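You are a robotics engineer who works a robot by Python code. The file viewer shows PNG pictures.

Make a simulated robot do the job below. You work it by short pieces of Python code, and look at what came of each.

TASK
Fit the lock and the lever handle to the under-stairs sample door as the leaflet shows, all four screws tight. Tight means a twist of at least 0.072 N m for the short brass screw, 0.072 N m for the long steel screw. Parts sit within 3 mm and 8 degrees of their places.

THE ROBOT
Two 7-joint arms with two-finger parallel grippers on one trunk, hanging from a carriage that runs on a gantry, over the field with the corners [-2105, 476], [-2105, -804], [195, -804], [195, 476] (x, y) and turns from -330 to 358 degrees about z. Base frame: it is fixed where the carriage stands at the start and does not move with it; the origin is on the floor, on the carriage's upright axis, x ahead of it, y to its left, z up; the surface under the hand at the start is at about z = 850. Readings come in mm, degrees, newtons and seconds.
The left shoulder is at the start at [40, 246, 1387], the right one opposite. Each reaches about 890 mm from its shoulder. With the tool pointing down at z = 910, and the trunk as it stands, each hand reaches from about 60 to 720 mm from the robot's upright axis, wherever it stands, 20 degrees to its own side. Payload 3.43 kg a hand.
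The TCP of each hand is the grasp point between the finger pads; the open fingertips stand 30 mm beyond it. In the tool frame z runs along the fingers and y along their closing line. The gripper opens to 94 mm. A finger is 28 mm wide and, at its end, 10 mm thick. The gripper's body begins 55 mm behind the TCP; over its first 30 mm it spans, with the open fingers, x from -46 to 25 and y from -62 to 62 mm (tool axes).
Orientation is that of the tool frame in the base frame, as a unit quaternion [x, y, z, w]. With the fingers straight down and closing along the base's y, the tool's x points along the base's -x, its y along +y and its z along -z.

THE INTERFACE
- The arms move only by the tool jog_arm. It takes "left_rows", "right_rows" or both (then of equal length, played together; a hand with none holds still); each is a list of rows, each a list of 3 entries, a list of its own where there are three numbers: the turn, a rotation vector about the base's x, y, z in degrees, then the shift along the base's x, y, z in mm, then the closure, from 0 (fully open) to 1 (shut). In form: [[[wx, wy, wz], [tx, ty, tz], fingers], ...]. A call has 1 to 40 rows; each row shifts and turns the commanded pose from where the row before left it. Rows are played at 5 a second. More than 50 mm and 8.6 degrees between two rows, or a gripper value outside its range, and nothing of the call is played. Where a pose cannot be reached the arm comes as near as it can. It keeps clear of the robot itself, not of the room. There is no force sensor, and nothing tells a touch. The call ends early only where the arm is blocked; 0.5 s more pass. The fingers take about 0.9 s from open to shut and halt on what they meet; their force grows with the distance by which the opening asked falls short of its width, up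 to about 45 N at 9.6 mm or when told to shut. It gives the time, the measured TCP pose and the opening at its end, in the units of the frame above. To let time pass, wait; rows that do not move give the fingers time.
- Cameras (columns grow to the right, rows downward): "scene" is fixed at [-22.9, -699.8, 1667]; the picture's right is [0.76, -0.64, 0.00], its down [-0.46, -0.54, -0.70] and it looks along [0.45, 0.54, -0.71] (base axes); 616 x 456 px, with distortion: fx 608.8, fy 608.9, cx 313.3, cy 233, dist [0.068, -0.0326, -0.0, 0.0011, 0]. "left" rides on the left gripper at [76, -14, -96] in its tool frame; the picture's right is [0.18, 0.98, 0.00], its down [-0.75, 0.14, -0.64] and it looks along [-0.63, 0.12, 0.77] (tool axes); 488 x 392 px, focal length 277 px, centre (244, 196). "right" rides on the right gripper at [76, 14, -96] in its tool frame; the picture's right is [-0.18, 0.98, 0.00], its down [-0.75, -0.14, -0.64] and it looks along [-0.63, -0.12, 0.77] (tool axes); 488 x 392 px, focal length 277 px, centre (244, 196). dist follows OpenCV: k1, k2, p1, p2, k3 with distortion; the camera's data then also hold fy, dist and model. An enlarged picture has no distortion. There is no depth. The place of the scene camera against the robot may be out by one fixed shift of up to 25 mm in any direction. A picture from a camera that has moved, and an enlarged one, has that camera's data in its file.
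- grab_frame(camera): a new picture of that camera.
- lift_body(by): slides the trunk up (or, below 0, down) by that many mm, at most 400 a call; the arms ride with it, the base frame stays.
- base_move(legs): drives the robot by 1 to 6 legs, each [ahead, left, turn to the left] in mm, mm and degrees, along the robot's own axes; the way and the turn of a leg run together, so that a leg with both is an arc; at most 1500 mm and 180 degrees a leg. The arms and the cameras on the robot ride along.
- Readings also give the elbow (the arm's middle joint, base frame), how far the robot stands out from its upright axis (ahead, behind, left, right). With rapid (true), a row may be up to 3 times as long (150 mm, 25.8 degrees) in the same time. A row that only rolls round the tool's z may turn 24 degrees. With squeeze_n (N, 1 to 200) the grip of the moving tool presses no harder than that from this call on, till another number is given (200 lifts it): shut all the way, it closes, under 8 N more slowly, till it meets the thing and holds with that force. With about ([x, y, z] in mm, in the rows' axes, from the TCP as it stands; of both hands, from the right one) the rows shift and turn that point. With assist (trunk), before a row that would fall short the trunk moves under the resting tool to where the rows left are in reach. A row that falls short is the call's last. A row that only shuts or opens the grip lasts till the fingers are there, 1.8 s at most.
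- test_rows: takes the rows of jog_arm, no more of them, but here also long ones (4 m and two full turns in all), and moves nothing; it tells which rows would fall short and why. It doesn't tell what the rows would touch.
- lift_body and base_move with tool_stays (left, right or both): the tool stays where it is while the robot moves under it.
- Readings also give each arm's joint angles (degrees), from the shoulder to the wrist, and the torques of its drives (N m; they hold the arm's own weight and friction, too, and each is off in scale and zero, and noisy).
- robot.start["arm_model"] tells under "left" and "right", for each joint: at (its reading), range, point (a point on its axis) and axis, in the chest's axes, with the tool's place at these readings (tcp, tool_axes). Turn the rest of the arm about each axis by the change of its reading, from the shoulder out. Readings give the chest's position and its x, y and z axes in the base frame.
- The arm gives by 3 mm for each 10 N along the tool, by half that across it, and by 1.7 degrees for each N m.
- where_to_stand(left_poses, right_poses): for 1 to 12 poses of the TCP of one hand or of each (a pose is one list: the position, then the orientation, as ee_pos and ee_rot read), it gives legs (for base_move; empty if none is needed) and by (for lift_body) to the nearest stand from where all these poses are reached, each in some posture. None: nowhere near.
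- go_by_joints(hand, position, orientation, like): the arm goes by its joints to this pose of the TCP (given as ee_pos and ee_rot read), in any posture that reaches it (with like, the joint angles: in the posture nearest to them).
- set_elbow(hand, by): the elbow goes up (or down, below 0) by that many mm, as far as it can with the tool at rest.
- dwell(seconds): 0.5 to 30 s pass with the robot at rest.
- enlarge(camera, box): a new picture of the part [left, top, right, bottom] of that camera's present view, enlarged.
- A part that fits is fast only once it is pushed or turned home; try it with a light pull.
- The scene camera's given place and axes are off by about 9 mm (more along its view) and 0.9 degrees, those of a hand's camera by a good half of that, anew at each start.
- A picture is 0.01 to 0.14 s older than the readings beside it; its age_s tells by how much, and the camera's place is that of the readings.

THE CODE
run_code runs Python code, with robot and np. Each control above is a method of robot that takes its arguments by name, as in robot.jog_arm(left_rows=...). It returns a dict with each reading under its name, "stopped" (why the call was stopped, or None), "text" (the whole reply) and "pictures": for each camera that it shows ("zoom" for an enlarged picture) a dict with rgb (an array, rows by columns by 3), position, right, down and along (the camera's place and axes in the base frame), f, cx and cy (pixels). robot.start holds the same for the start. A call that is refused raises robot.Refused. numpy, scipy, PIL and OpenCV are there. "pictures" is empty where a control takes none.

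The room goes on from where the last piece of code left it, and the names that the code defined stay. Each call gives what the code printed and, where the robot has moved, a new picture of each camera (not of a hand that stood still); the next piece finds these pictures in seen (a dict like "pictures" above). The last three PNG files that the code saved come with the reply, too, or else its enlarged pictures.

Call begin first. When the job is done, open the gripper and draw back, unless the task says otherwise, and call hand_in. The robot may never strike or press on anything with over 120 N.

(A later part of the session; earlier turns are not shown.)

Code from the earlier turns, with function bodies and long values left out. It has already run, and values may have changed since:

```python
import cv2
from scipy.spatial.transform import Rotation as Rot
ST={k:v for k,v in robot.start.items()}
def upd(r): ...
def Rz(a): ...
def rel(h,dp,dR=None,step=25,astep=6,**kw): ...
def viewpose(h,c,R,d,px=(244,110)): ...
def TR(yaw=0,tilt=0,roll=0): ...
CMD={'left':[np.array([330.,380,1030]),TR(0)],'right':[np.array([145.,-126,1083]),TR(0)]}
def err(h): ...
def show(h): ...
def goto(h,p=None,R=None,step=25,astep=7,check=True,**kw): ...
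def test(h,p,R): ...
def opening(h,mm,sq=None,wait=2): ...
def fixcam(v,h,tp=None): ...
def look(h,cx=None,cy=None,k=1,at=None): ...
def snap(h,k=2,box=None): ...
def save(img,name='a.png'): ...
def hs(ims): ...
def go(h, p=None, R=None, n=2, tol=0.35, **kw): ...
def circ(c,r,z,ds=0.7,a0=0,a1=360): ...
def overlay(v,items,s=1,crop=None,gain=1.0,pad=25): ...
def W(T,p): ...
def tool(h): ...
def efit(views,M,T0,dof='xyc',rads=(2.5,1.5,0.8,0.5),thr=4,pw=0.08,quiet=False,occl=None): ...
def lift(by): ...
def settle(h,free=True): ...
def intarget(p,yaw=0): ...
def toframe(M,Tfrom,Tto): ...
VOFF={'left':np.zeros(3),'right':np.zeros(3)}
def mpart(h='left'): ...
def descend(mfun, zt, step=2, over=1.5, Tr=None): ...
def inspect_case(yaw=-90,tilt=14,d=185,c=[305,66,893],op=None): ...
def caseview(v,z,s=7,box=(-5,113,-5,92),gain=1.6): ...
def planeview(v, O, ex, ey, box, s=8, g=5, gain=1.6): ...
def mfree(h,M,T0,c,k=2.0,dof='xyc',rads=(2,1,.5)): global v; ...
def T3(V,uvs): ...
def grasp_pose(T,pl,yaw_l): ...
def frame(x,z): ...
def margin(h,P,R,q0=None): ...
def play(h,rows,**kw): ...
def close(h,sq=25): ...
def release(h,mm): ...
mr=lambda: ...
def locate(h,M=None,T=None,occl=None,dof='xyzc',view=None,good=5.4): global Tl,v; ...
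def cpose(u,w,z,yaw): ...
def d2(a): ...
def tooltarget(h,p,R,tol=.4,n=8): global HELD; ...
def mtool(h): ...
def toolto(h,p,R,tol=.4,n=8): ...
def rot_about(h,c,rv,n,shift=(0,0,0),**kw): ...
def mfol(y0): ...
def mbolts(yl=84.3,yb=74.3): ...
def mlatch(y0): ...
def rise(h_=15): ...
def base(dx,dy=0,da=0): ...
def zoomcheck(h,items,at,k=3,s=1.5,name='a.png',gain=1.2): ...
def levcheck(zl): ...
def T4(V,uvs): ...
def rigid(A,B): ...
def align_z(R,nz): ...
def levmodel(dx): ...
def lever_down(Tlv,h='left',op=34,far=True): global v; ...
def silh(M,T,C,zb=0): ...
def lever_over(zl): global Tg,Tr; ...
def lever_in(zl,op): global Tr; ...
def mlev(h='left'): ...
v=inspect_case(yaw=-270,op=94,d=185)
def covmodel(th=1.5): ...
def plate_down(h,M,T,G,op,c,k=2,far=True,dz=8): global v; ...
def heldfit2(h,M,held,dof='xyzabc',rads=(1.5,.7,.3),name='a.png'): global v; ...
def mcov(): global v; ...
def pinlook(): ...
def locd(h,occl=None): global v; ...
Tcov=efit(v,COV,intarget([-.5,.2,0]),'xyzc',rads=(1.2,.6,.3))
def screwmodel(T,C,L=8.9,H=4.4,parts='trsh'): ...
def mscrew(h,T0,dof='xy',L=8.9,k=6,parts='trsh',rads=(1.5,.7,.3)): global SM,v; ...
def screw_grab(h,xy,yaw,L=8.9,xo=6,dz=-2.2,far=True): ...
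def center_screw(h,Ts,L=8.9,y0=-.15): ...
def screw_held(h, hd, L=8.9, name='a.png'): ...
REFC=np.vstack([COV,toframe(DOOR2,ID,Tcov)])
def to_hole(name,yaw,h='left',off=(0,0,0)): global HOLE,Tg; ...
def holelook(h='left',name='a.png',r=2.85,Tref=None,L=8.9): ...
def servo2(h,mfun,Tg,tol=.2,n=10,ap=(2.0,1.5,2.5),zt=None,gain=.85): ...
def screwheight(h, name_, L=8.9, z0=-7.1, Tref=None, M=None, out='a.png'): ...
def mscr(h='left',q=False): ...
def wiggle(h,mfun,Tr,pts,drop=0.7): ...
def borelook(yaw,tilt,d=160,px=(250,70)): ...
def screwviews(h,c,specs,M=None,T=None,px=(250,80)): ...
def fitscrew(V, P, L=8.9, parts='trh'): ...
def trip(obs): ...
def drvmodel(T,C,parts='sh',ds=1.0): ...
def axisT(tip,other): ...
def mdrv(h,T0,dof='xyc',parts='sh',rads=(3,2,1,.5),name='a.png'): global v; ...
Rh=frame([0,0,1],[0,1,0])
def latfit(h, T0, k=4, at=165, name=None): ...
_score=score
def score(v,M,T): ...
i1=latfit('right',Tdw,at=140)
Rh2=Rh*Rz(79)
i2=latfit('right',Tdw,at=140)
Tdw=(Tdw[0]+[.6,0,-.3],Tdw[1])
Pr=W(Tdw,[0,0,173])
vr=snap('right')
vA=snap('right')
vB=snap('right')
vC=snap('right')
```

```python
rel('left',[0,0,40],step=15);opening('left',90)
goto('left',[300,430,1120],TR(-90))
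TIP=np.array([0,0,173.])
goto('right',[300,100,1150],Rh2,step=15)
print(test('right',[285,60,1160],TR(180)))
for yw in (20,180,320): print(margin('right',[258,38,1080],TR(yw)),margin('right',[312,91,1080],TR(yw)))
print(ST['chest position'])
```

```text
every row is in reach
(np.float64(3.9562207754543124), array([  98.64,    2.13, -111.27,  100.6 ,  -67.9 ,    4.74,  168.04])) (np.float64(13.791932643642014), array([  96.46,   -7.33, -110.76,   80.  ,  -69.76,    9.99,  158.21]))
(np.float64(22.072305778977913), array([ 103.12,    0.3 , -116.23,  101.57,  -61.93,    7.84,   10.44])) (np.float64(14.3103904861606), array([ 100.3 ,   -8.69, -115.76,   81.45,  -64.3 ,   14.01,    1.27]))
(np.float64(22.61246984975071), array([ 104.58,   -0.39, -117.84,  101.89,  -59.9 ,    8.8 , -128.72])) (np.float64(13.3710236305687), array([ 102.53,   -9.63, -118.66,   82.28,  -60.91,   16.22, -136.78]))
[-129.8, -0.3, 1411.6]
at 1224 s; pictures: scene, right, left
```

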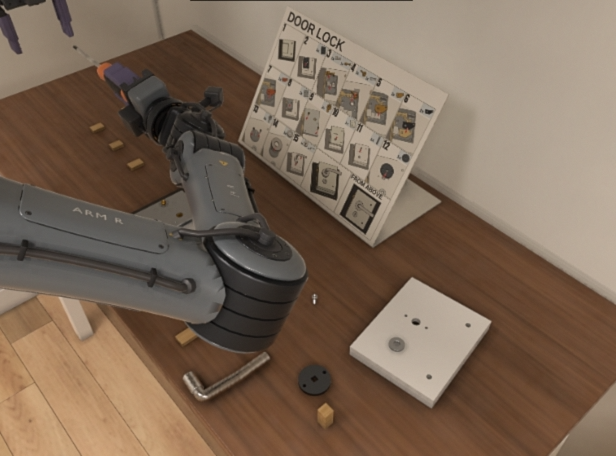

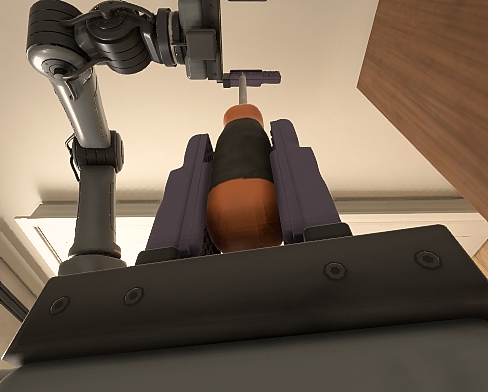

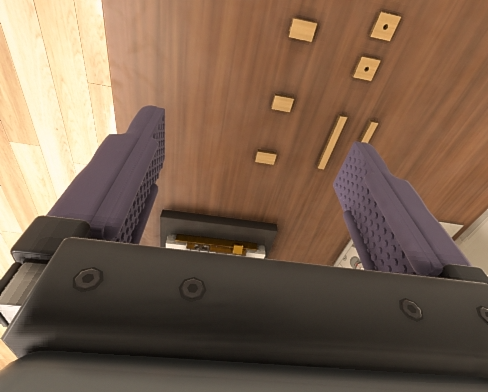

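```python
goto('right',[285,-40,1170],TR(180),step=15,astep=5)
base(0,100,0)
lift(40)
show('right');show('left')
goto('right',[258,38,1140],TR(180),step=15);settle('right');show('right')
Rl=TR(-90,-30);pl=viewpose('left',[258,38,935],Rl,235,(244,130));print(pl,margin('left',pl,Rl))
print(test('left',pl,Rl))
```

```text
chest [-129.9, 100.7, 1412.2] [-130.5, 100.4, 0.2]
right cmd [ 284.    62.2 1210. ] err [ 1.2 -0.2 -2.2  0.   0.   0. ] open 29.6 q [ 111   16 -110  110  -70   14    3]
left cmd [ 298.3  530.7 1160.5] err [ 0.7 -0.2 -2.   0.   0.   0. ] open 90.0 q [ 118   67 -131  106  -73    6   36]
right cmd [ 258.19   36.94 1138.08] err [-0.09 -0.04 -0.18 -0.03 -0.05  0.05] open 29.6 q [ 104   19 -114  115  -67    3    4]
[ 252.91  119.34 1019.73] (np.float64(32.98723456711999), array([ 60.35,  35.38, -90.01, 106.76, -51.01, -14.14,  57.96]))
every row is in reach
at 1234 s; pictures: scene, right, left
```

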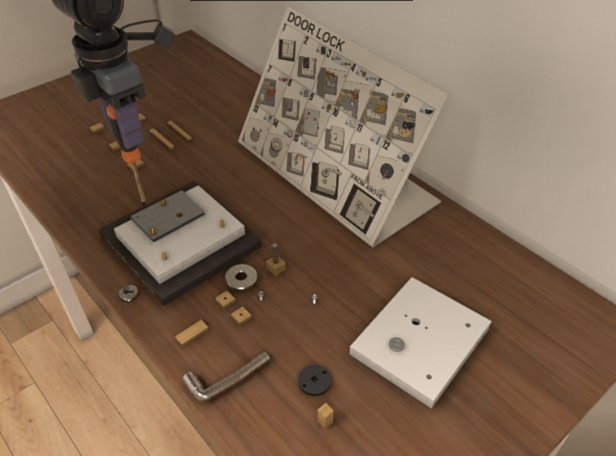

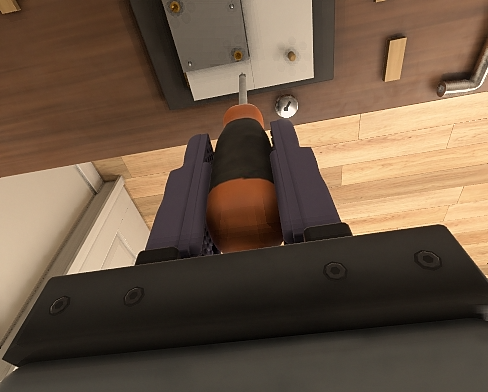

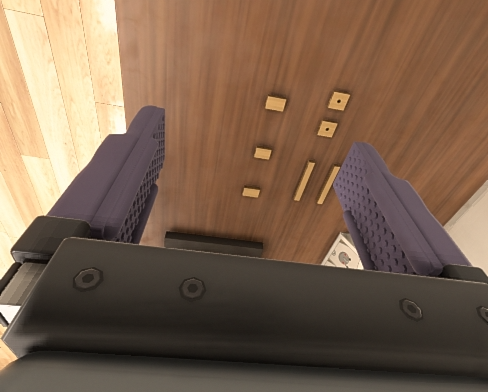

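```python
pl=viewpose('left',[258,38,915],Rl,250,(244,190));print(pl,margin('left',pl,Rl))
goto('left',[pl[0],330,1050],Rl,step=20);goto('left',pl+[0,30,20],Rl,step=15);goto('left',pl,Rl,step=10);settle('left');show('left')
goto('right',[258,38,907+173+22],TR(180),step=8);settle('right');show('right')
vl=snap('left');save(overlay(vl,[(REFC,Tcov),(drvmodel((W(tool('right'),TIP),Rot.identity()),vl['position']),(W(tool('right'),TIP),Rot.identity()))])[:540],'a.png')
```

```text
[243.42 155.37 961.33] (np.float64(35.31512158000038), array([ 48.45,  39.05, -84.08, 102.06, -48.68, -15.57,  44.78]))
left cmd [244.69 154.91 960.66] err [ 0.41 -0.01 -0.06 -0.18 -0.13 -0.  ] open 90.0 q [  72   35 -117  104  -29   -8   57]
right cmd [ 258.56   38.8  1102.72] err [0.14 0.2  0.18 0.05 0.11 0.  ] open 29.6 q [ 100   18 -117  112  -65    0    3]
at 1243 s; pictures: scene, right, left, a.png
```

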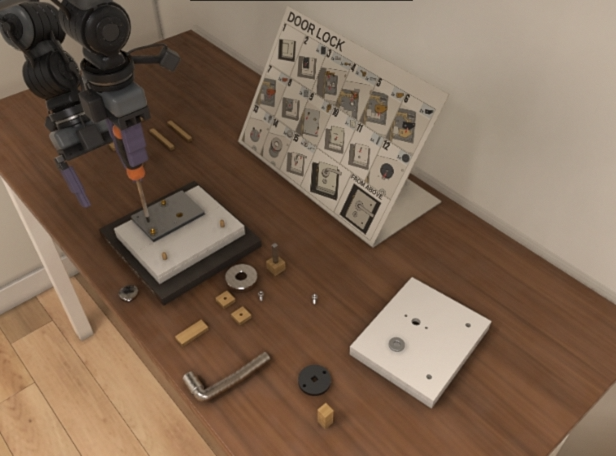

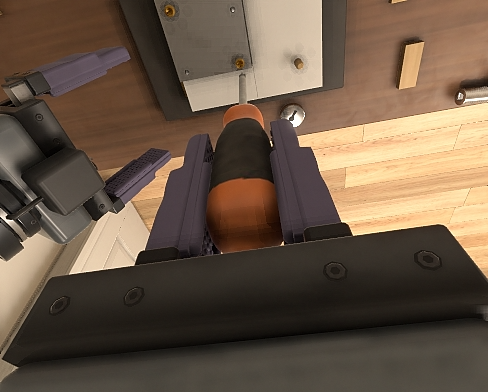

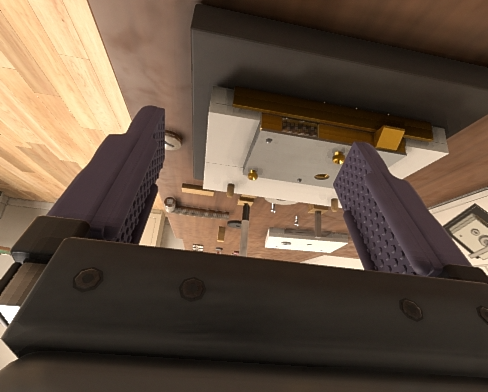

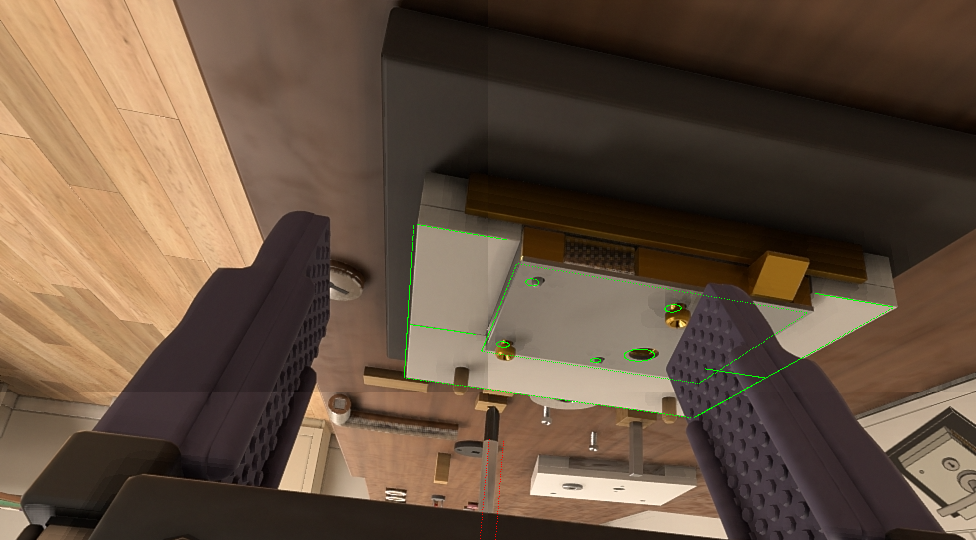

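```python
TPL=locate('left',REFC,Tcov,good=4.5);print(v['score'],VOFF['left'])
def sidelook(P,box=(-12,8,-8,8),s=25,g=2,at=None,gain=1.5,ret=False):
    z=look('left',k=6,at=np.array(P,float)+[0,0,-(box[0]+box[1])/2] if at is None else at);fixcam(z,'left',TPL)
    d=z['position']-P;d[2]=0;d/=np.linalg.norm(d);lat=np.cross([0,0,1],d)
    im=planeview(z,np.array(P,float),[0,0,-1],lat,box,s,g,gain)
    return (im,z,lat) if ret else im
ims=[];ZS=[];RS=[]
for yw in (180,270,90,0+20):
    goto('right',[258,38,1102],TR(yw),astep=12);settle('right');show('right')
    im,z,lat=sidelook(np.array([258,38,929.]),(-18,5,-6,6),s=24,ret=True);ims.append(im);ZS.append(z);RS.append(tool('right'))
print(lat);save(hs(ims),'a.png')
```

```text
6.00832 [-1.15 -1.74 -0.02]
right cmd [ 257.75   37.8  1101.7 ] err [-0.25 -0.2  -0.3  -0.04  0.    0.  ] open 29.6 q [ 100   18 -117  112  -65    0    3]
right cmd [ 257.4    38.37 1100.82] err [ 0.    0.03 -0.32 -0.04 -0.04 -0.11] open 29.6 q [ 107   13 -126  113  -54    3  -84]
right cmd [ 257.4    38.43 1104.4 ] err [-0.3   0.17  0.3  -0.06  0.    0.1 ] open 29.6 q [  94   19 -111  111  -70   -3   91]
right cmd [ 258.35   37.48 1101.83] err [ 0.05 -0.28 -0.03 -0.05  0.04  0.01] open 29.6 q [  91   20 -107  111  -74   -5  160]
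[-0.99 -0.16  0.  ]
at 1252 s; pictures: scene, right, a.png
```

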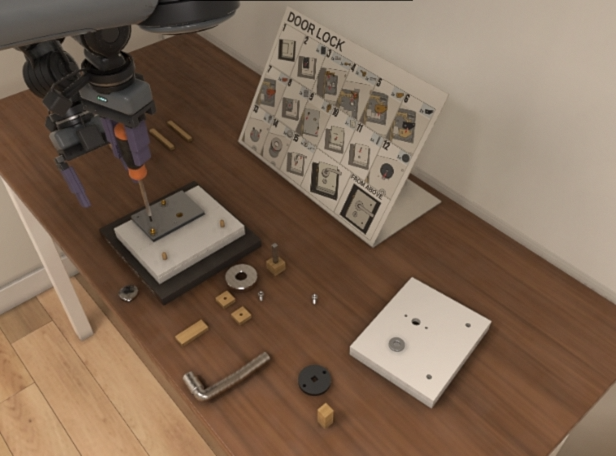

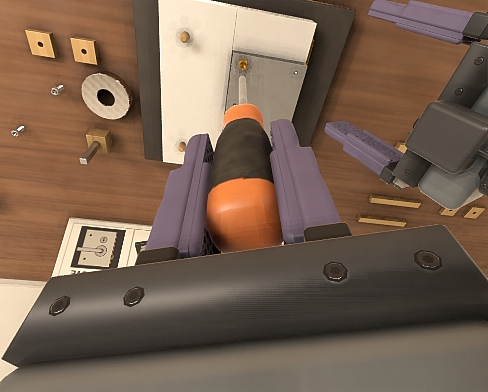

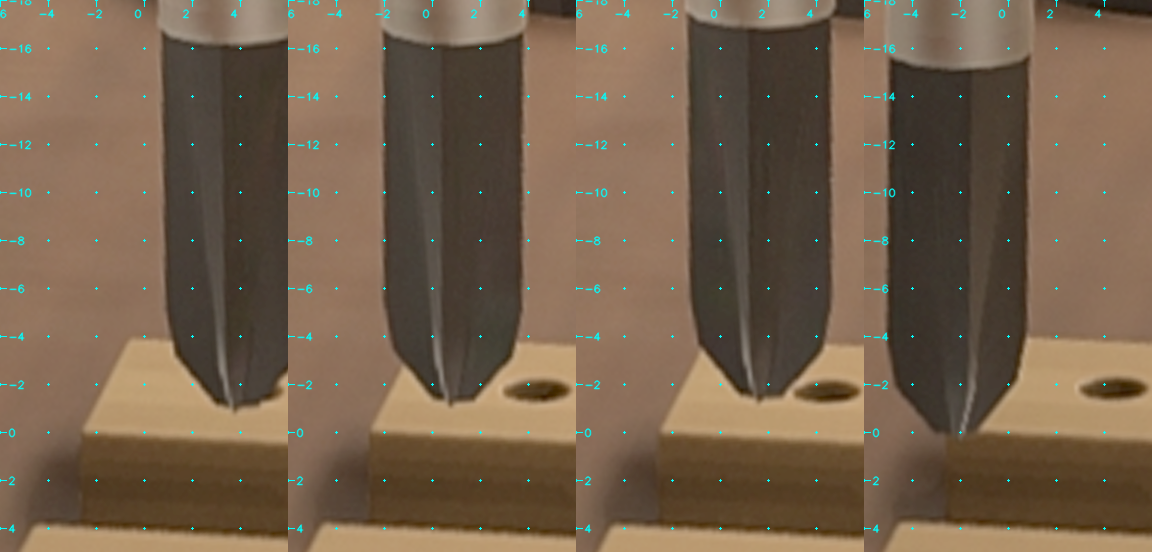

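```python
TIP=np.array([-2.65,0.8,171.7])
def setdrv():
    global Rfix
    a=TIP/np.linalg.norm(TIP);ax=np.cross(a,[0,0,1.]);Rfix=Rot.from_rotvec(ax/np.linalg.norm(ax)*np.arcsin(np.linalg.norm(ax)))
setdrv()
def RDv(yaw): return TR(yaw)*Rfix
def tippos(): return W(tool('right'),TIP)
def drv_to(P,yaw,step=8,astep=8,fine=True):
    R=RDv(yaw);(go if fine else goto)('right',np.array(P,float)-R.apply(TIP),R,step=step,astep=astep);settle('right')
SC1=np.array([258.1,38.1,907.2]);SC2=np.array([312.5,90.8,907.2])
drv_to(SC1+[0,0,14],278.5);show('right')
z=look('right',k=6,at=SC1+[0,0,8]);Tt=(tippos(),Rot.identity())
Ms=screwmodel((SC1-[0,0,13.3],Rot.identity()),z['position'],parts='trh')
Mt=np.vstack([circ((0,0),3,15,.3),circ((0,0),1,0,.3),drvmodel(Tt,z['position'],'s')])
save(hs([overlay(z,[(Ms,(SC1-[0,0,13.3],Rot.identity())),(Mt,Tt)],1.6,gain=1.4),sidelook(SC1,(-22,9,-8,8),s=20)]),'a.png');print(tippos())
```

```text
right cmd [ 258.44   38.39 1092.87] err [ 0.46  0.41 -0.07 -0.2  -0.08  0.07] open 29.6 q [ 109   11 -130  113  -49    4  -92]
[258.53  38.14 921.15]
at 1260 s; pictures: scene, right, a.png
```

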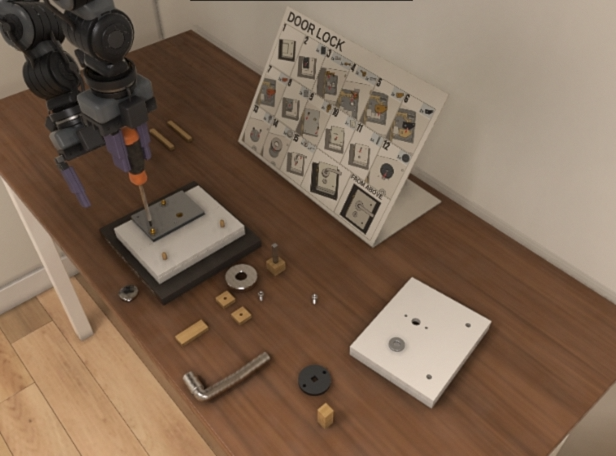

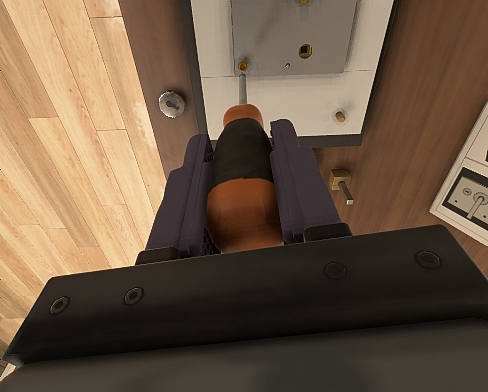

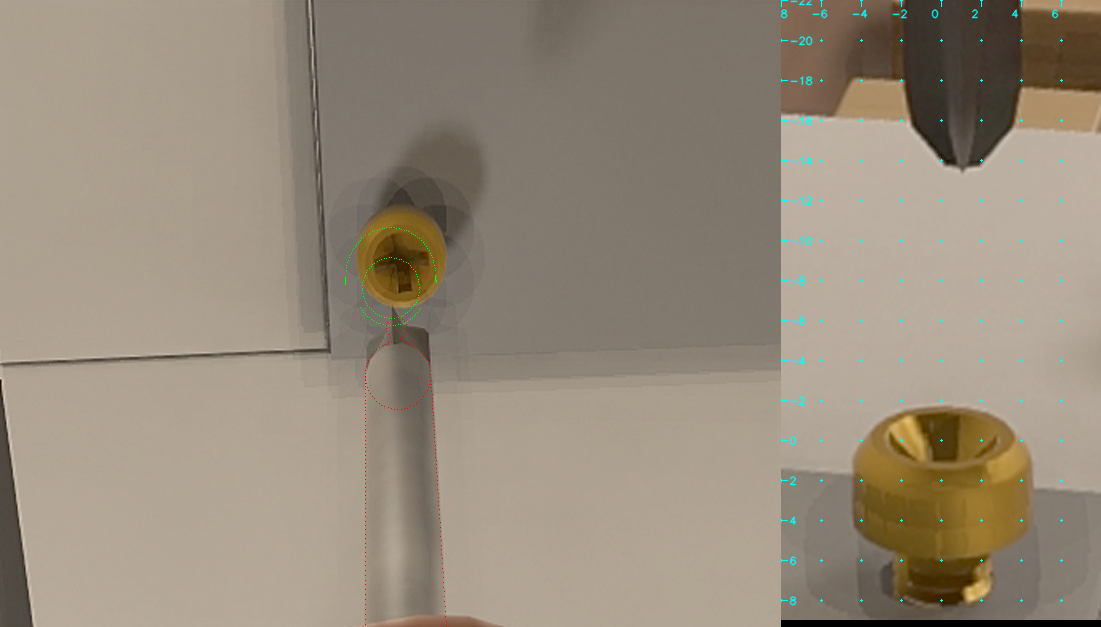

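```python
OFFR=np.array([1.0,2.0,1.0]);HEADH=4.4
def scr_r(SC,name=None,wide=False):
    global v,OFFR
    v=look('right',k=6,at=SC+OFFR+[0,0,5]);T=(SC+OFFR-[0,0,13.3],Rot.identity());M=screwmodel(T,v['position'],parts='trh');bb=None
    g=(-1.6,-.8,0,.8,1.6) if wide else (-.8,0,.8)
    for a in g:
        for b in g:
            Ti=efit(v,M,(T[0]+[a,b,0],T[1]),'xy',rads=(.8,.4),quiet=True);s=score(v,M,Ti)
            if bb is None or s>bb[0]: bb=(s,Ti)
    P=bb[1][0]+[0,0,13.3];OFFR=P-SC;e=tippos()-P;print('tip-screw',e,'sc %.1f'%bb[0])
    if name: save(overlay(v,[(M,bb[1])],1.6,gain=1.4,crop=0,pad=90),name)
    return e
def centre(SC,tol=.4,n=6):
    for i in range(n):
        e=scr_r(SC)
        if np.abs(e[:2]).max()<tol: break
        rel('right',[-e[0]*.8,-e[1]*.8,0]);settle('right')
    return e
drv_to(SC1+OFFR+[0,0,9],278.5);e=centre(SC1);e=scr_r(SC1,'b.png')
save(sidelook(SC1,(-16,9,-8,8),s=22),'a.png')
```

```text
tip-screw [ 0.01 -0.9   9.  ] sc 3.9
tip-screw [-0.12  0.03  9.27] sc 3.7
tip-screw [-0.12  0.08  9.27] sc 3.7
at 1263 s; pictures: scene, right, b.png, a.png
```

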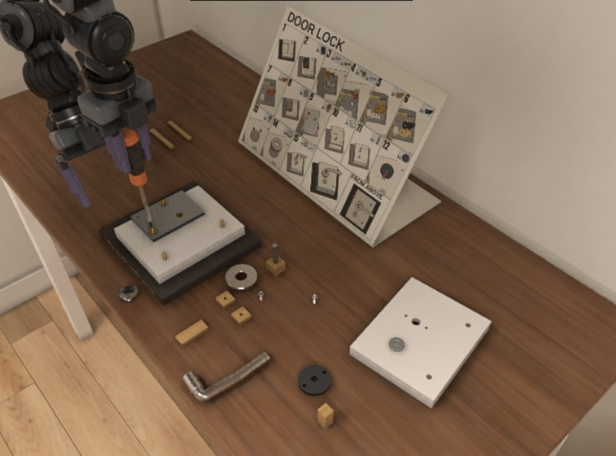

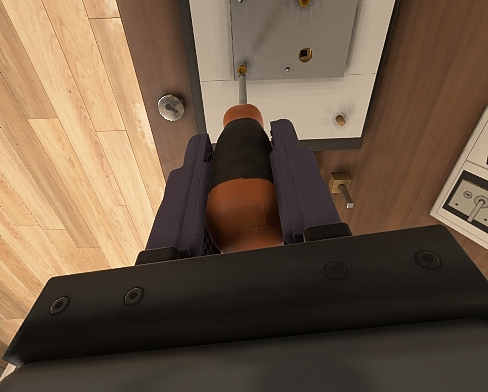

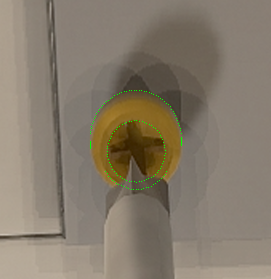

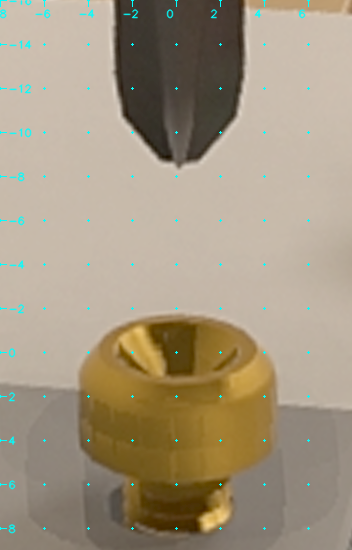

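```python
ims=[]
for dz in (7,3,2,1.5):
    rel('right',[0,0,-dz],step=3,free=(dz==7));settle('right',dz==7);ims.append(sidelook(SC1,(-18,9,-6,6),s=22));print(tippos()-SC1-OFFR,err('right')[:3])
save(hs(ims),'a.png');print(ST['right_joint torques'] if 'right_joint torques' in ST else [k for k in ST])
```

```text
[ 0.08 -0.42  2.23] [ 0.07 -0.32 -0.05]
[ 0.08 -0.42 -0.77] [ 0.07  0.48 -1.35]
[ 0.08 -0.42 -2.77] [-0.33 -0.12 -1.05]
[ 0.08 -0.42 -4.27] [ 0.97 -0.32  1.05]
[18.0, 2.21, 6.69, -1.29, 0.08, -0.13, -0.01]
at 1267 s; pictures: scene, right, a.png
```

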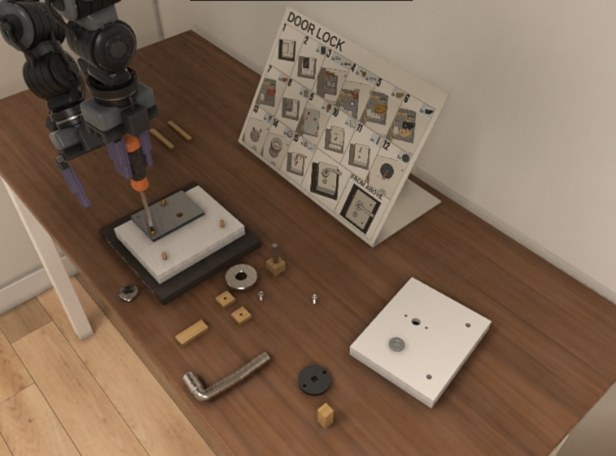

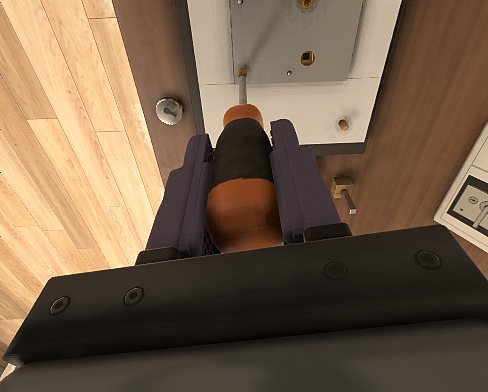

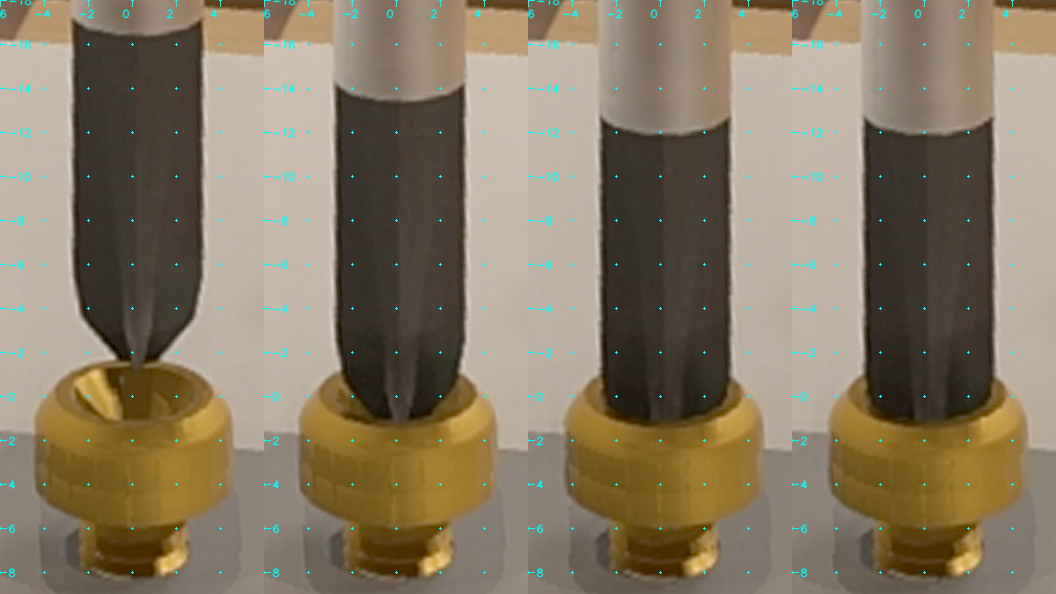

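```python
YAW=278.5
def turn(da,dz=0,astep=8):
    global YAW
    n=int(np.ceil(abs(da)/astep));rot_about('right',tippos(),[0,0,da],n,shift=(0,0,-dz),free=False);YAW+=da
    return ST['right_joint torques'][6]
ims=[]
for da in (-30,-60,-90,-75):
    t=turn(da,abs(da)/360*.8);settle('right',False);ims.append(sidelook(SC1,(-18,9,-6,6),s=22));print(YAW,t,ST['right_joint torques'],err('right'),ST['right_joint angles'][6])
save(hs(ims),'a.png')
```

```text
248.5 0.04 [17.41, 1.1, 7.47, -1.63, 0.29, -0.08, 0.08] [-0.26 -0.74  1.21 -0.04 -0.    0.01] -64.1
188.5 0.15 [18.41, 1.05, 8.52, -1.42, 0.34, -0.52, 0.03] [ 0.68 -1.56  1.85 -0.07  0.14 -0.4 ] -6.5
98.5 0.1 [17.26, 1.09, 8.26, -0.14, 0.0, -0.21, -0.13] [ 1.04 -1.17  1.85 -0.2   0.35 -0.28] 81.1
23.5 0.02 [17.37, 0.84, 8.1, -0.32, -0.07, -0.15, 0.01] [ 1.48 -0.83  1.81 -0.2   0.56 -0.23] 154.9
at 1276 s; pictures: scene, right, a.png
```

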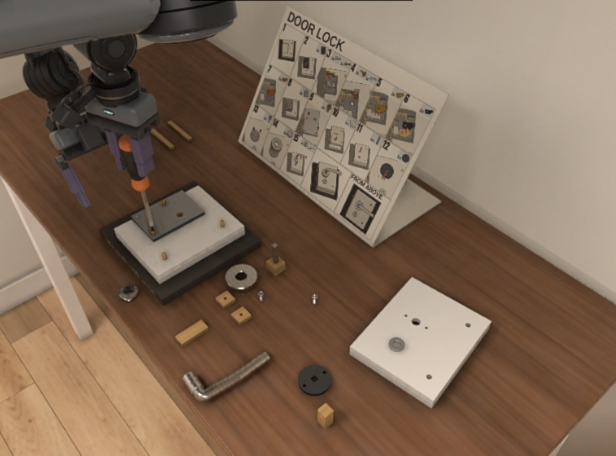

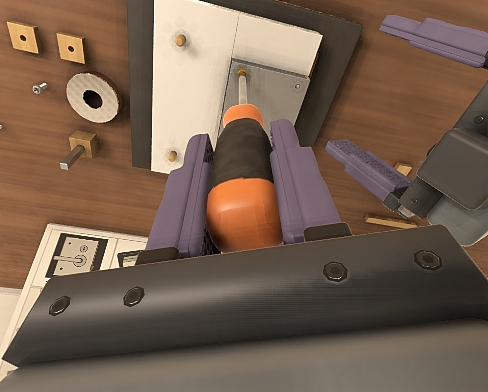

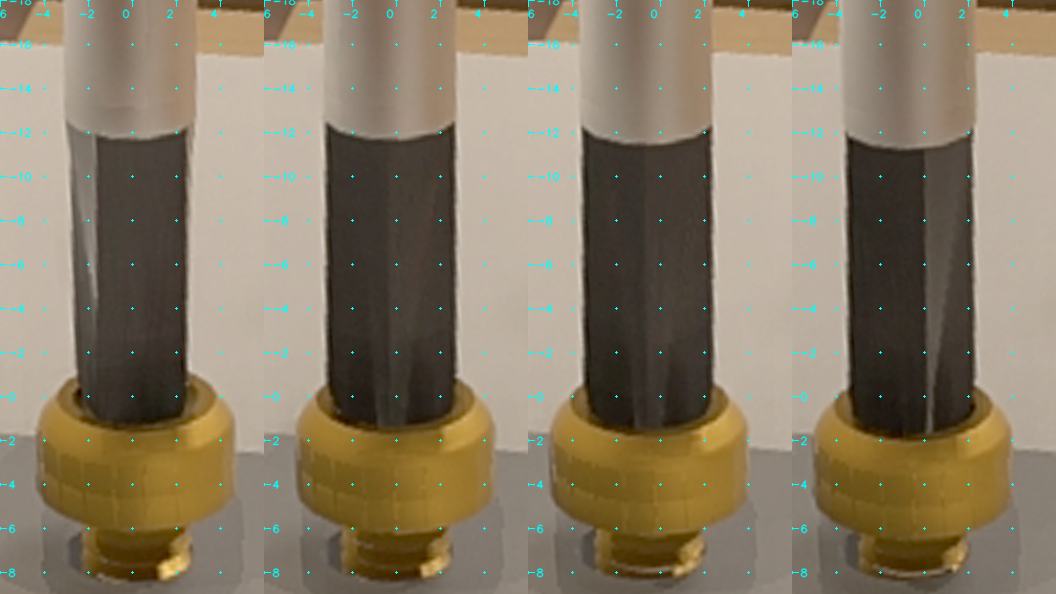

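```python
def tq(n=10):
    t=[];e=[]
    for i in range(n):
        upd(robot.dwell(seconds=.5));t.append(ST['right_joint torques'][6]);e.append(err('right')[5])
    return np.array(t),np.array(e)
t,e=tq(12);print(t,t.mean(),t.std(),e)
rel('right',[0,0,10],step=3,free=False);settle('right');print(err('right'))
t,e=tq(12);print(t,t.mean(),t.std(),e)
def tipfit(name=None):
    global TIP
    z=look('right',k=6,at=tippos()+[0,0,10]);Tt=(tippos(),Rot.identity());c=z['position']-Tt[0];a=np.degrees(np.arctan2(c[1],c[0]))
    M=drvmodel(Tt,z['position'],'s',ds=.5);M=np.vstack([circ((0,0),3,15,.12,a-80,a+80),M[M[:,2]<35]])
    T=efit(z,M,Tt,'xy',rads=(1.2,.6,.3),quiet=True);d=CMD['right'][1].inv().apply(T[0]-Tt[0]);print('tip shift in tool',d)
    if name: save(overlay(z,[(M,T)],1.6,gain=1.4,crop=0,pad=90),name)
    return d
d=tipfit('b.png');save(sidelook(SC1,(-18,9,-6,6),s=22),'a.png')
```

```text
[-0.02 -0.01  0.01  0.01 -0.04  0.03  0.02  0.   -0.02  0.01 -0.05  0.09] 0.002499999999999999 0.03491060010942235 [-0.23 -0.23 -0.23 -0.23 -0.23 -0.23 -0.23 -0.23 -0.23 -0.23 -0.23 -0.23]
[ 0.77  0.83  0.55 -0.17  0.14 -0.09]
[-0.04 -0.06 -0.02 -0.01 -0.04 -0.02  0.01 -0.09 -0.02  0.05  0.04  0.02] -0.015000000000000005 0.03883726732577015 [-0.09 -0.09 -0.09 -0.09 -0.09 -0.09 -0.09 -0.09 -0.09 -0.09 -0.09 -0.09]
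tip shift in tool [-0.25 -0.01 -0.  ]
at 1290 s; pictures: scene, right, b.png, a.png
```

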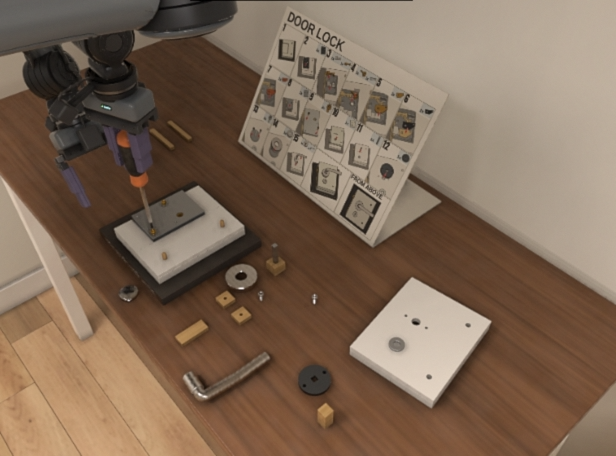

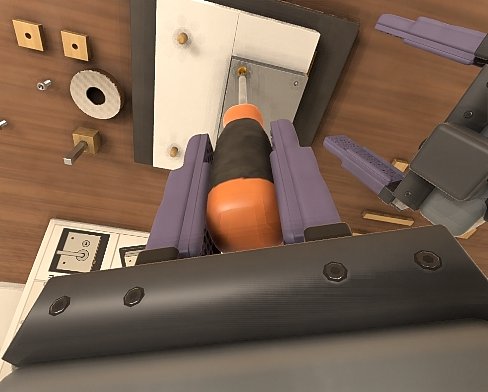

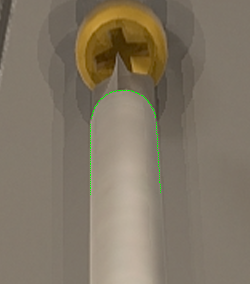

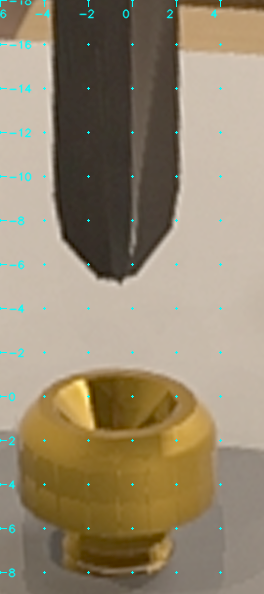

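```python
TIP=TIP+[-.25,0,0];setdrv()
def ringz(SC,im=None,box=(-20,10,-6,6),s=22):
    # height of the black/bright boundary on the driver, from the side camera
    im,z,lat=sidelook(SC,box,s=s,g=2,ret=True);g=im.astype(float).mean(2)
    c0=int((0-box[2])*s);col=np.median(g[:,c0-int(1.6*s):c0+int(1.6*s)],axis=1);col=cv2.GaussianBlur(col[:,None],(0,0),2)[:,0]
    d=col[:-6]-col[6:];r0=25;k=r0+int(np.argmax(d[r0:int((-4-box[0])*s)]))+3
    return box[0]+(k+.5)/s,im
SUNK=0.55
def seat(SC,yaw,pre=4.3):
    global YAW
    drv_to(SC+OFFR+[0,0,7-SUNK],yaw,astep=14,fine=False);YAW=yaw;e=centre(SC-[0,0,SUNK],tol=.5)
    rel('right',[0,0,-(e[2]-1.5)],step=3);rel('right',[0,0,-(1.5+pre)],step=2,free=False);settle('right',False)
def stroke(SC,steps,lim=.06,n=8,pitch=.8):
    global SUNK
    r,im=ringz(SC);ims=[im];print('seated ring %.2f'%r)
    for da in steps:
        turn(-da,da/360*pitch);SUNK+=da/360*pitch;t=tq(n)[0].mean();r,im=ringz(SC);ims.append(im);print('yaw %.1f torque %.3f ring %.2f'%(YAW,t,r),err('right'))
        if t>lim: print('torque up');break
    return ims
def unseat():
    rel('right',[0,0,11],step=3,free=False);settle('right')
seat(SC1,YAW+270);ims=stroke(SC1,[90,90,90]);save(hs(ims),'a.png')
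```

```text
tip-screw [-0.71  0.09  6.68] sc 3.6
tip-screw [-0.02 -0.58  6.23] sc 3.6
tip-screw [ 0.69 -0.02  6.15] sc 3.4
tip-screw [-0.33 -0.06  5.94] sc 3.4
seated ring -11.48
yaw 203.5 torque -0.030 ring -11.11 [-0.59 -0.71  2.13 -0.19 -0.17 -0.12]
yaw 113.5 torque 0.029 ring -10.93 [-0.42 -0.8   2.13 -0.18  0.13  0.11]
yaw 23.5 torque -0.026 ring -10.84 [ 1.49 -0.18  2.33  0.09  0.15  0.46]
at 1320 s; pictures: scene, right, a.png
```

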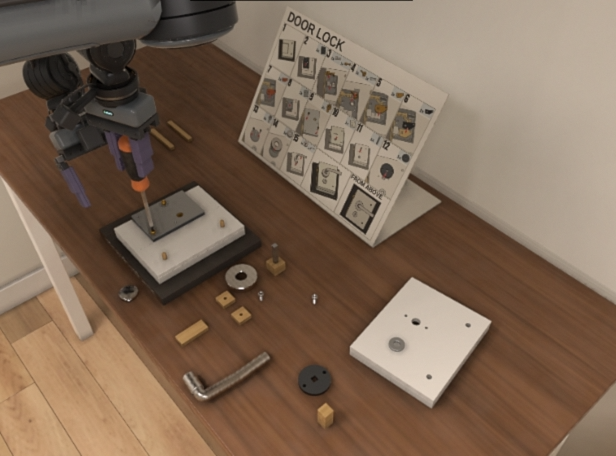

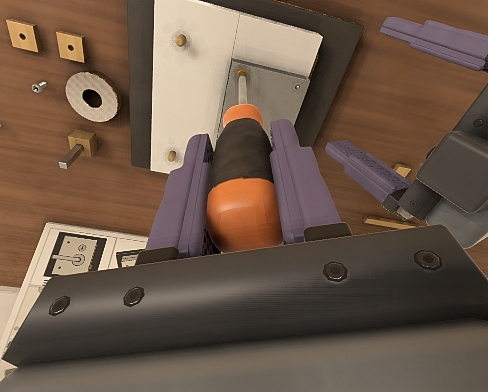

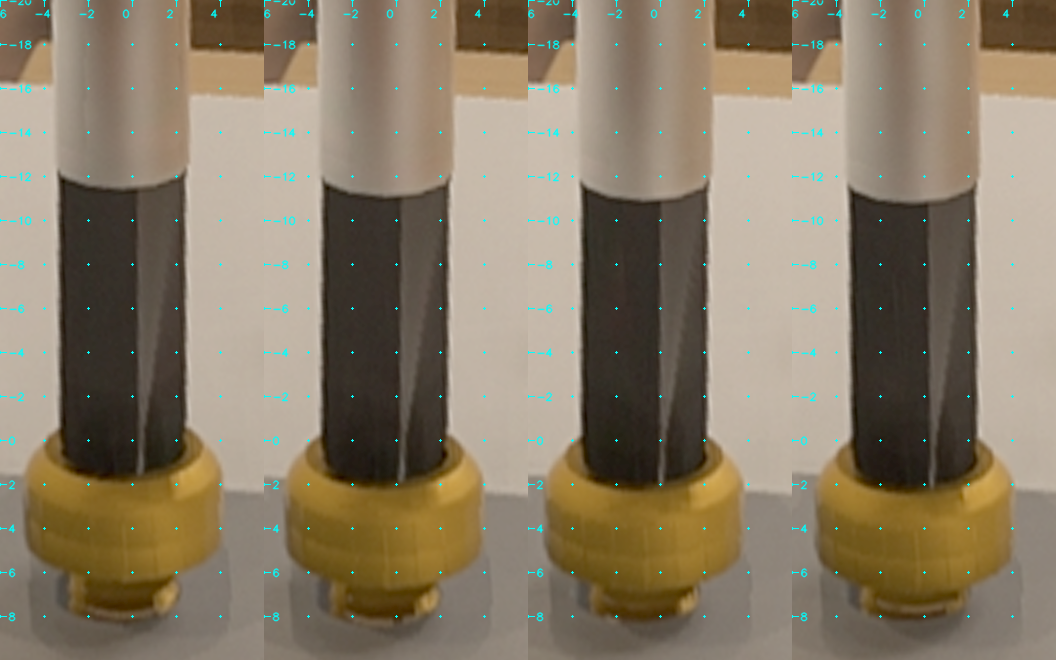

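```python
rows=[]
for k in range(2):
    unseat();seat(SC1,YAW+270);ims=stroke(SC1,[90,90,90] if k==0 else [60,60,50,50,50]);rows+=[ims[0],ims[-1]]
    if YAW>30: break
save(hs(rows),'a.png')
```

```text
tip-screw [-0.46  0.69  7.7 ] sc 3.4
tip-screw [-0.43  0.66  7.7 ] sc 3.3
tip-screw [ 0.43 -0.33  7.38] sc 3.6
seated ring -10.84
yaw 203.5 torque 0.023 ring -10.57 [-0.88  1.27  0.89 -0.31 -0.19 -0.01]
yaw 113.5 torque 0.001 ring -10.61 [-0.53 -0.05  1.19 -0.11  0.23  0.02]
yaw 23.5 torque -0.005 ring -10.48 [0.15 0.6  0.99 0.04 0.37 0.22]
tip-screw [ 0.47 -0.72  7.45] sc 3.7
tip-screw [ 0.39 -0.7   7.33] sc 3.7
tip-screw [0.08 0.99 7.63] sc 3.4
tip-screw [-0.46 -0.13  7.23] sc 3.5
seated ring -10.48
yaw 233.5 torque -0.028 ring -10.30 [ 0.33 -0.99  1.51  0.23 -0.12  0.05]
yaw 173.5 torque -0.025 ring -10.11 [-0.37 -0.45  1.54 -0.12 -0.15  0.14]
yaw 123.5 torque -0.016 ring -9.89 [ 0.13  0.    0.65 -0.25  0.18  0.36]
yaw 73.5 torque -0.046 ring -9.75 [-0.96  0.8   0.96  0.01  0.12  0.46]
yaw 23.5 torque -0.019 ring -9.70 [ 0.7  -0.37  1.27 -0.   -0.02  0.11]
at 1389 s; pictures: scene, a.png
```

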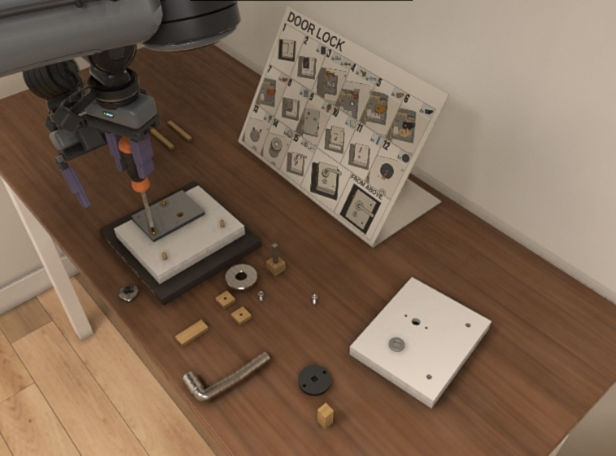

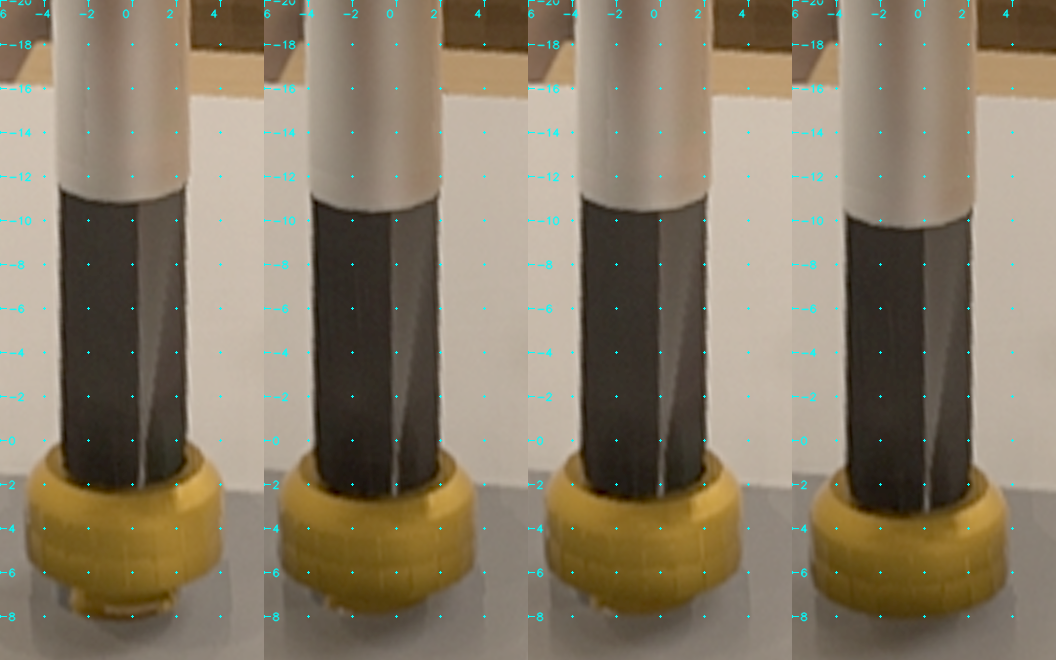

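```python
unseat();seat(SC1,YAW+270,pre=5);ims=stroke(SC1,[45,45,30,30,30,30,30,30],lim=.05)
save(hs([ims[0],ims[-2],ims[-1]]),'a.png')
```

```text
tip-screw [0.35 0.51 8.27] sc 3.5
tip-screw [ 0.36 -0.71  8.63] sc 3.9
tip-screw [0.32 0.49 8.48] sc 3.6
seated ring -9.80
yaw 248.5 torque -0.033 ring -9.48 [ 2.18  0.56  1.76 -0.06  0.25  0.05]
yaw 203.5 torque -0.013 ring -9.43 [ 1.77 -0.19  1.76  0.15  0.06  0.16]
yaw 173.5 torque -0.046 ring -9.30 [-0.45 -0.77  2.43  0.04  0.04  0.08]
yaw 143.5 torque -0.005 ring -9.20 [-0.16 -0.25  2.39 -0.19  0.07  0.03]
yaw 113.5 torque -0.001 ring -9.11 [-0.37 -0.02  2.46 -0.08  0.08 -0.26]
yaw 83.5 torque -0.014 ring -9.11 [-0.25  0.31  1.73 -0.29 -0.03 -0.18]
yaw 53.5 torque 0.011 ring -9.07 [-0.34  0.32  1.69 -0.24  0.06 -0.12]
yaw 23.5 torque -0.036 ring -8.98 [-0.21  0.63  3.06 -0.07  0.07 -0.29]
at 1442 s; pictures: scene, a.png
```

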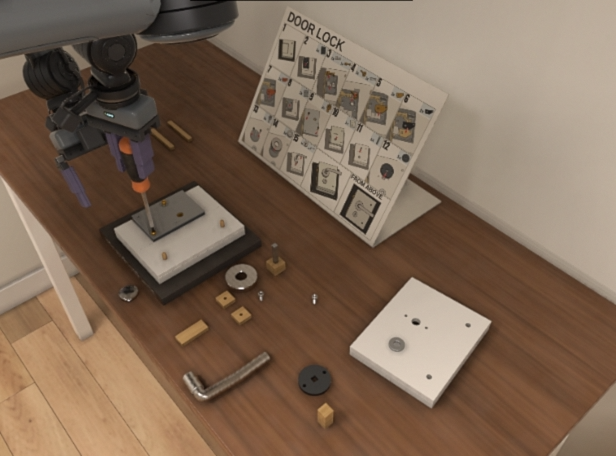

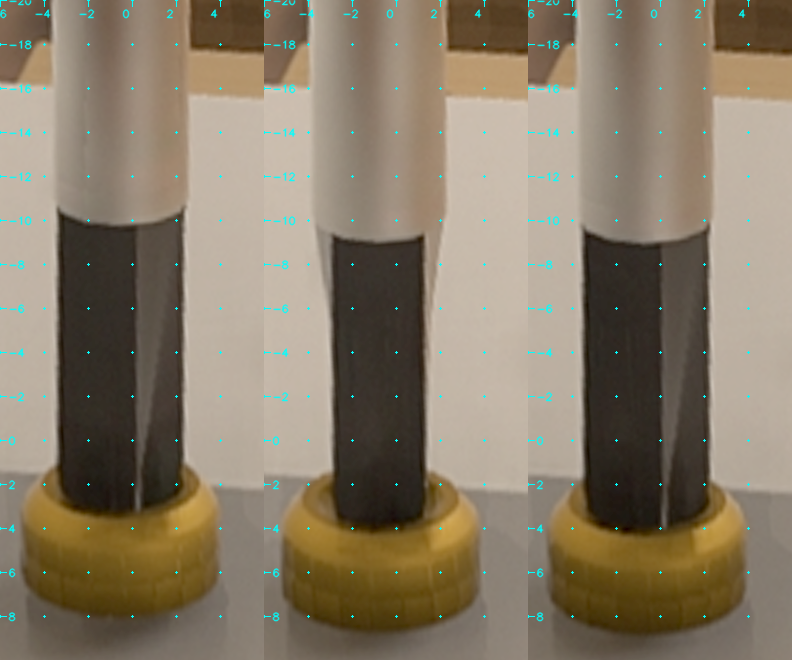

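```python
unseat();seat(SC1,YAW+270,pre=5.3);ims=stroke(SC1,[15]*16,lim=.04)
save(hs([ims[0],ims[-2],ims[-1]]),'a.png')
```

```text
tip-screw [-0.74 -1.23  7.56] sc 3.7
tip-screw [-0.16 -0.52  6.83] sc 3.5
tip-screw [-0.31 -0.7   7.05] sc 3.4
tip-screw [0.14 1.16 7.04] sc 3.3
tip-screw [ 0.12 -0.22  7.07] sc 3.4
seated ring -9.07
yaw 278.5 torque -0.029 ring -8.75 [ 1.78  1.98  3.83 -0.23  0.13  0.21]
yaw 263.5 torque -0.029 ring -8.70 [ 1.11  2.44  3.76 -0.43 -0.01  0.21]
yaw 248.5 torque -0.033 ring -8.66 [ 1.55  1.86  3.8  -0.39  0.36  0.26]
yaw 233.5 torque -0.010 ring -8.66 [ 0.8   0.05  4.03 -0.45  0.36  0.19]
yaw 218.5 torque -0.013 ring -8.61 [ 0.03  2.8   5.06 -0.21  0.22  0.34]
yaw 203.5 torque -0.007 ring -8.61 [-0.05  2.41  5.1  -0.04  0.24  0.35]
yaw 188.5 torque -0.015 ring -8.52 [ 0.34  3.    5.13 -0.22  0.41  0.19]
yaw 173.5 torque -0.003 ring -8.43 [-0.71  0.77  5.16 -0.49  0.27  0.16]
yaw 158.5 torque 0.010 ring -8.34 [-0.58  0.83  5.2  -0.18  0.3   0.25]
yaw 143.5 torque 0.041 ring -8.34 [-0.5   0.58  5.23 -0.25  0.25  0.48]
torque up
at 1503 s; pictures: scene, right, a.png
```

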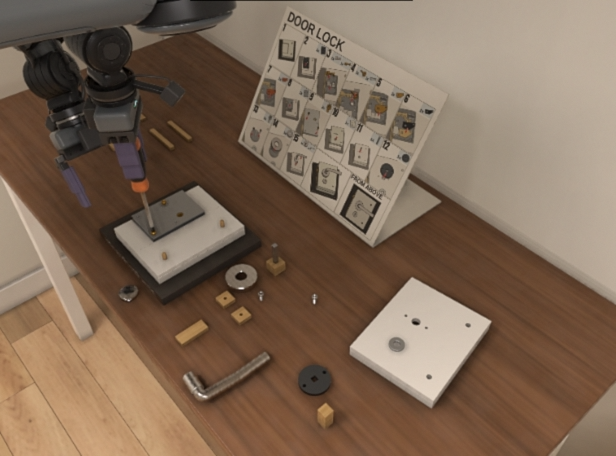

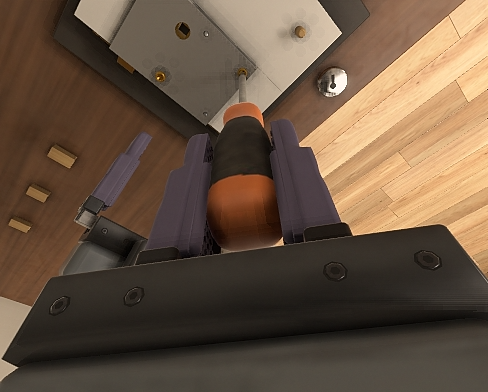

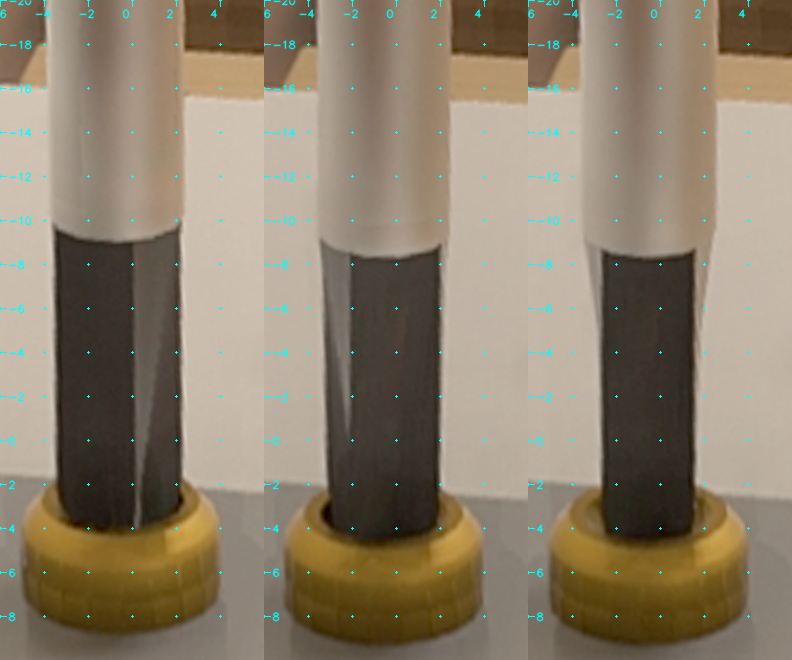

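```python
ims=stroke(SC1,[8]*7,lim=.115,n=14,pitch=0)
save(hs([ims[0],ims[-2],ims[-1]]),'a.png')
```

```text
seated ring -8.34
yaw 135.5 torque 0.019 ring -8.39 [-0.32  0.31  5.23 -0.11  0.33  0.18]
yaw 127.5 torque 0.065 ring -8.30 [0.74 0.24 4.93 0.03 0.39 0.13]
yaw 119.5 torque 0.056 ring -8.25 [ 1.1   1.38  4.43 -0.04  0.29  0.12]
yaw 111.5 torque 0.089 ring -8.25 [ 0.35  2.02  5.03 -0.03  0.14  0.14]
yaw 103.5 torque 0.098 ring -8.30 [0.39 1.67 5.03 0.01 0.23 0.34]
yaw 95.5 torque 0.086 ring -8.34 [0.63 1.83 5.03 0.06 0.15 0.37]
yaw 87.5 torque 0.121 ring -8.30 [ 2.46  0.8   5.63 -0.07  0.24  0.34]
torque up
at 1557 s; pictures: scene, right, a.png
```

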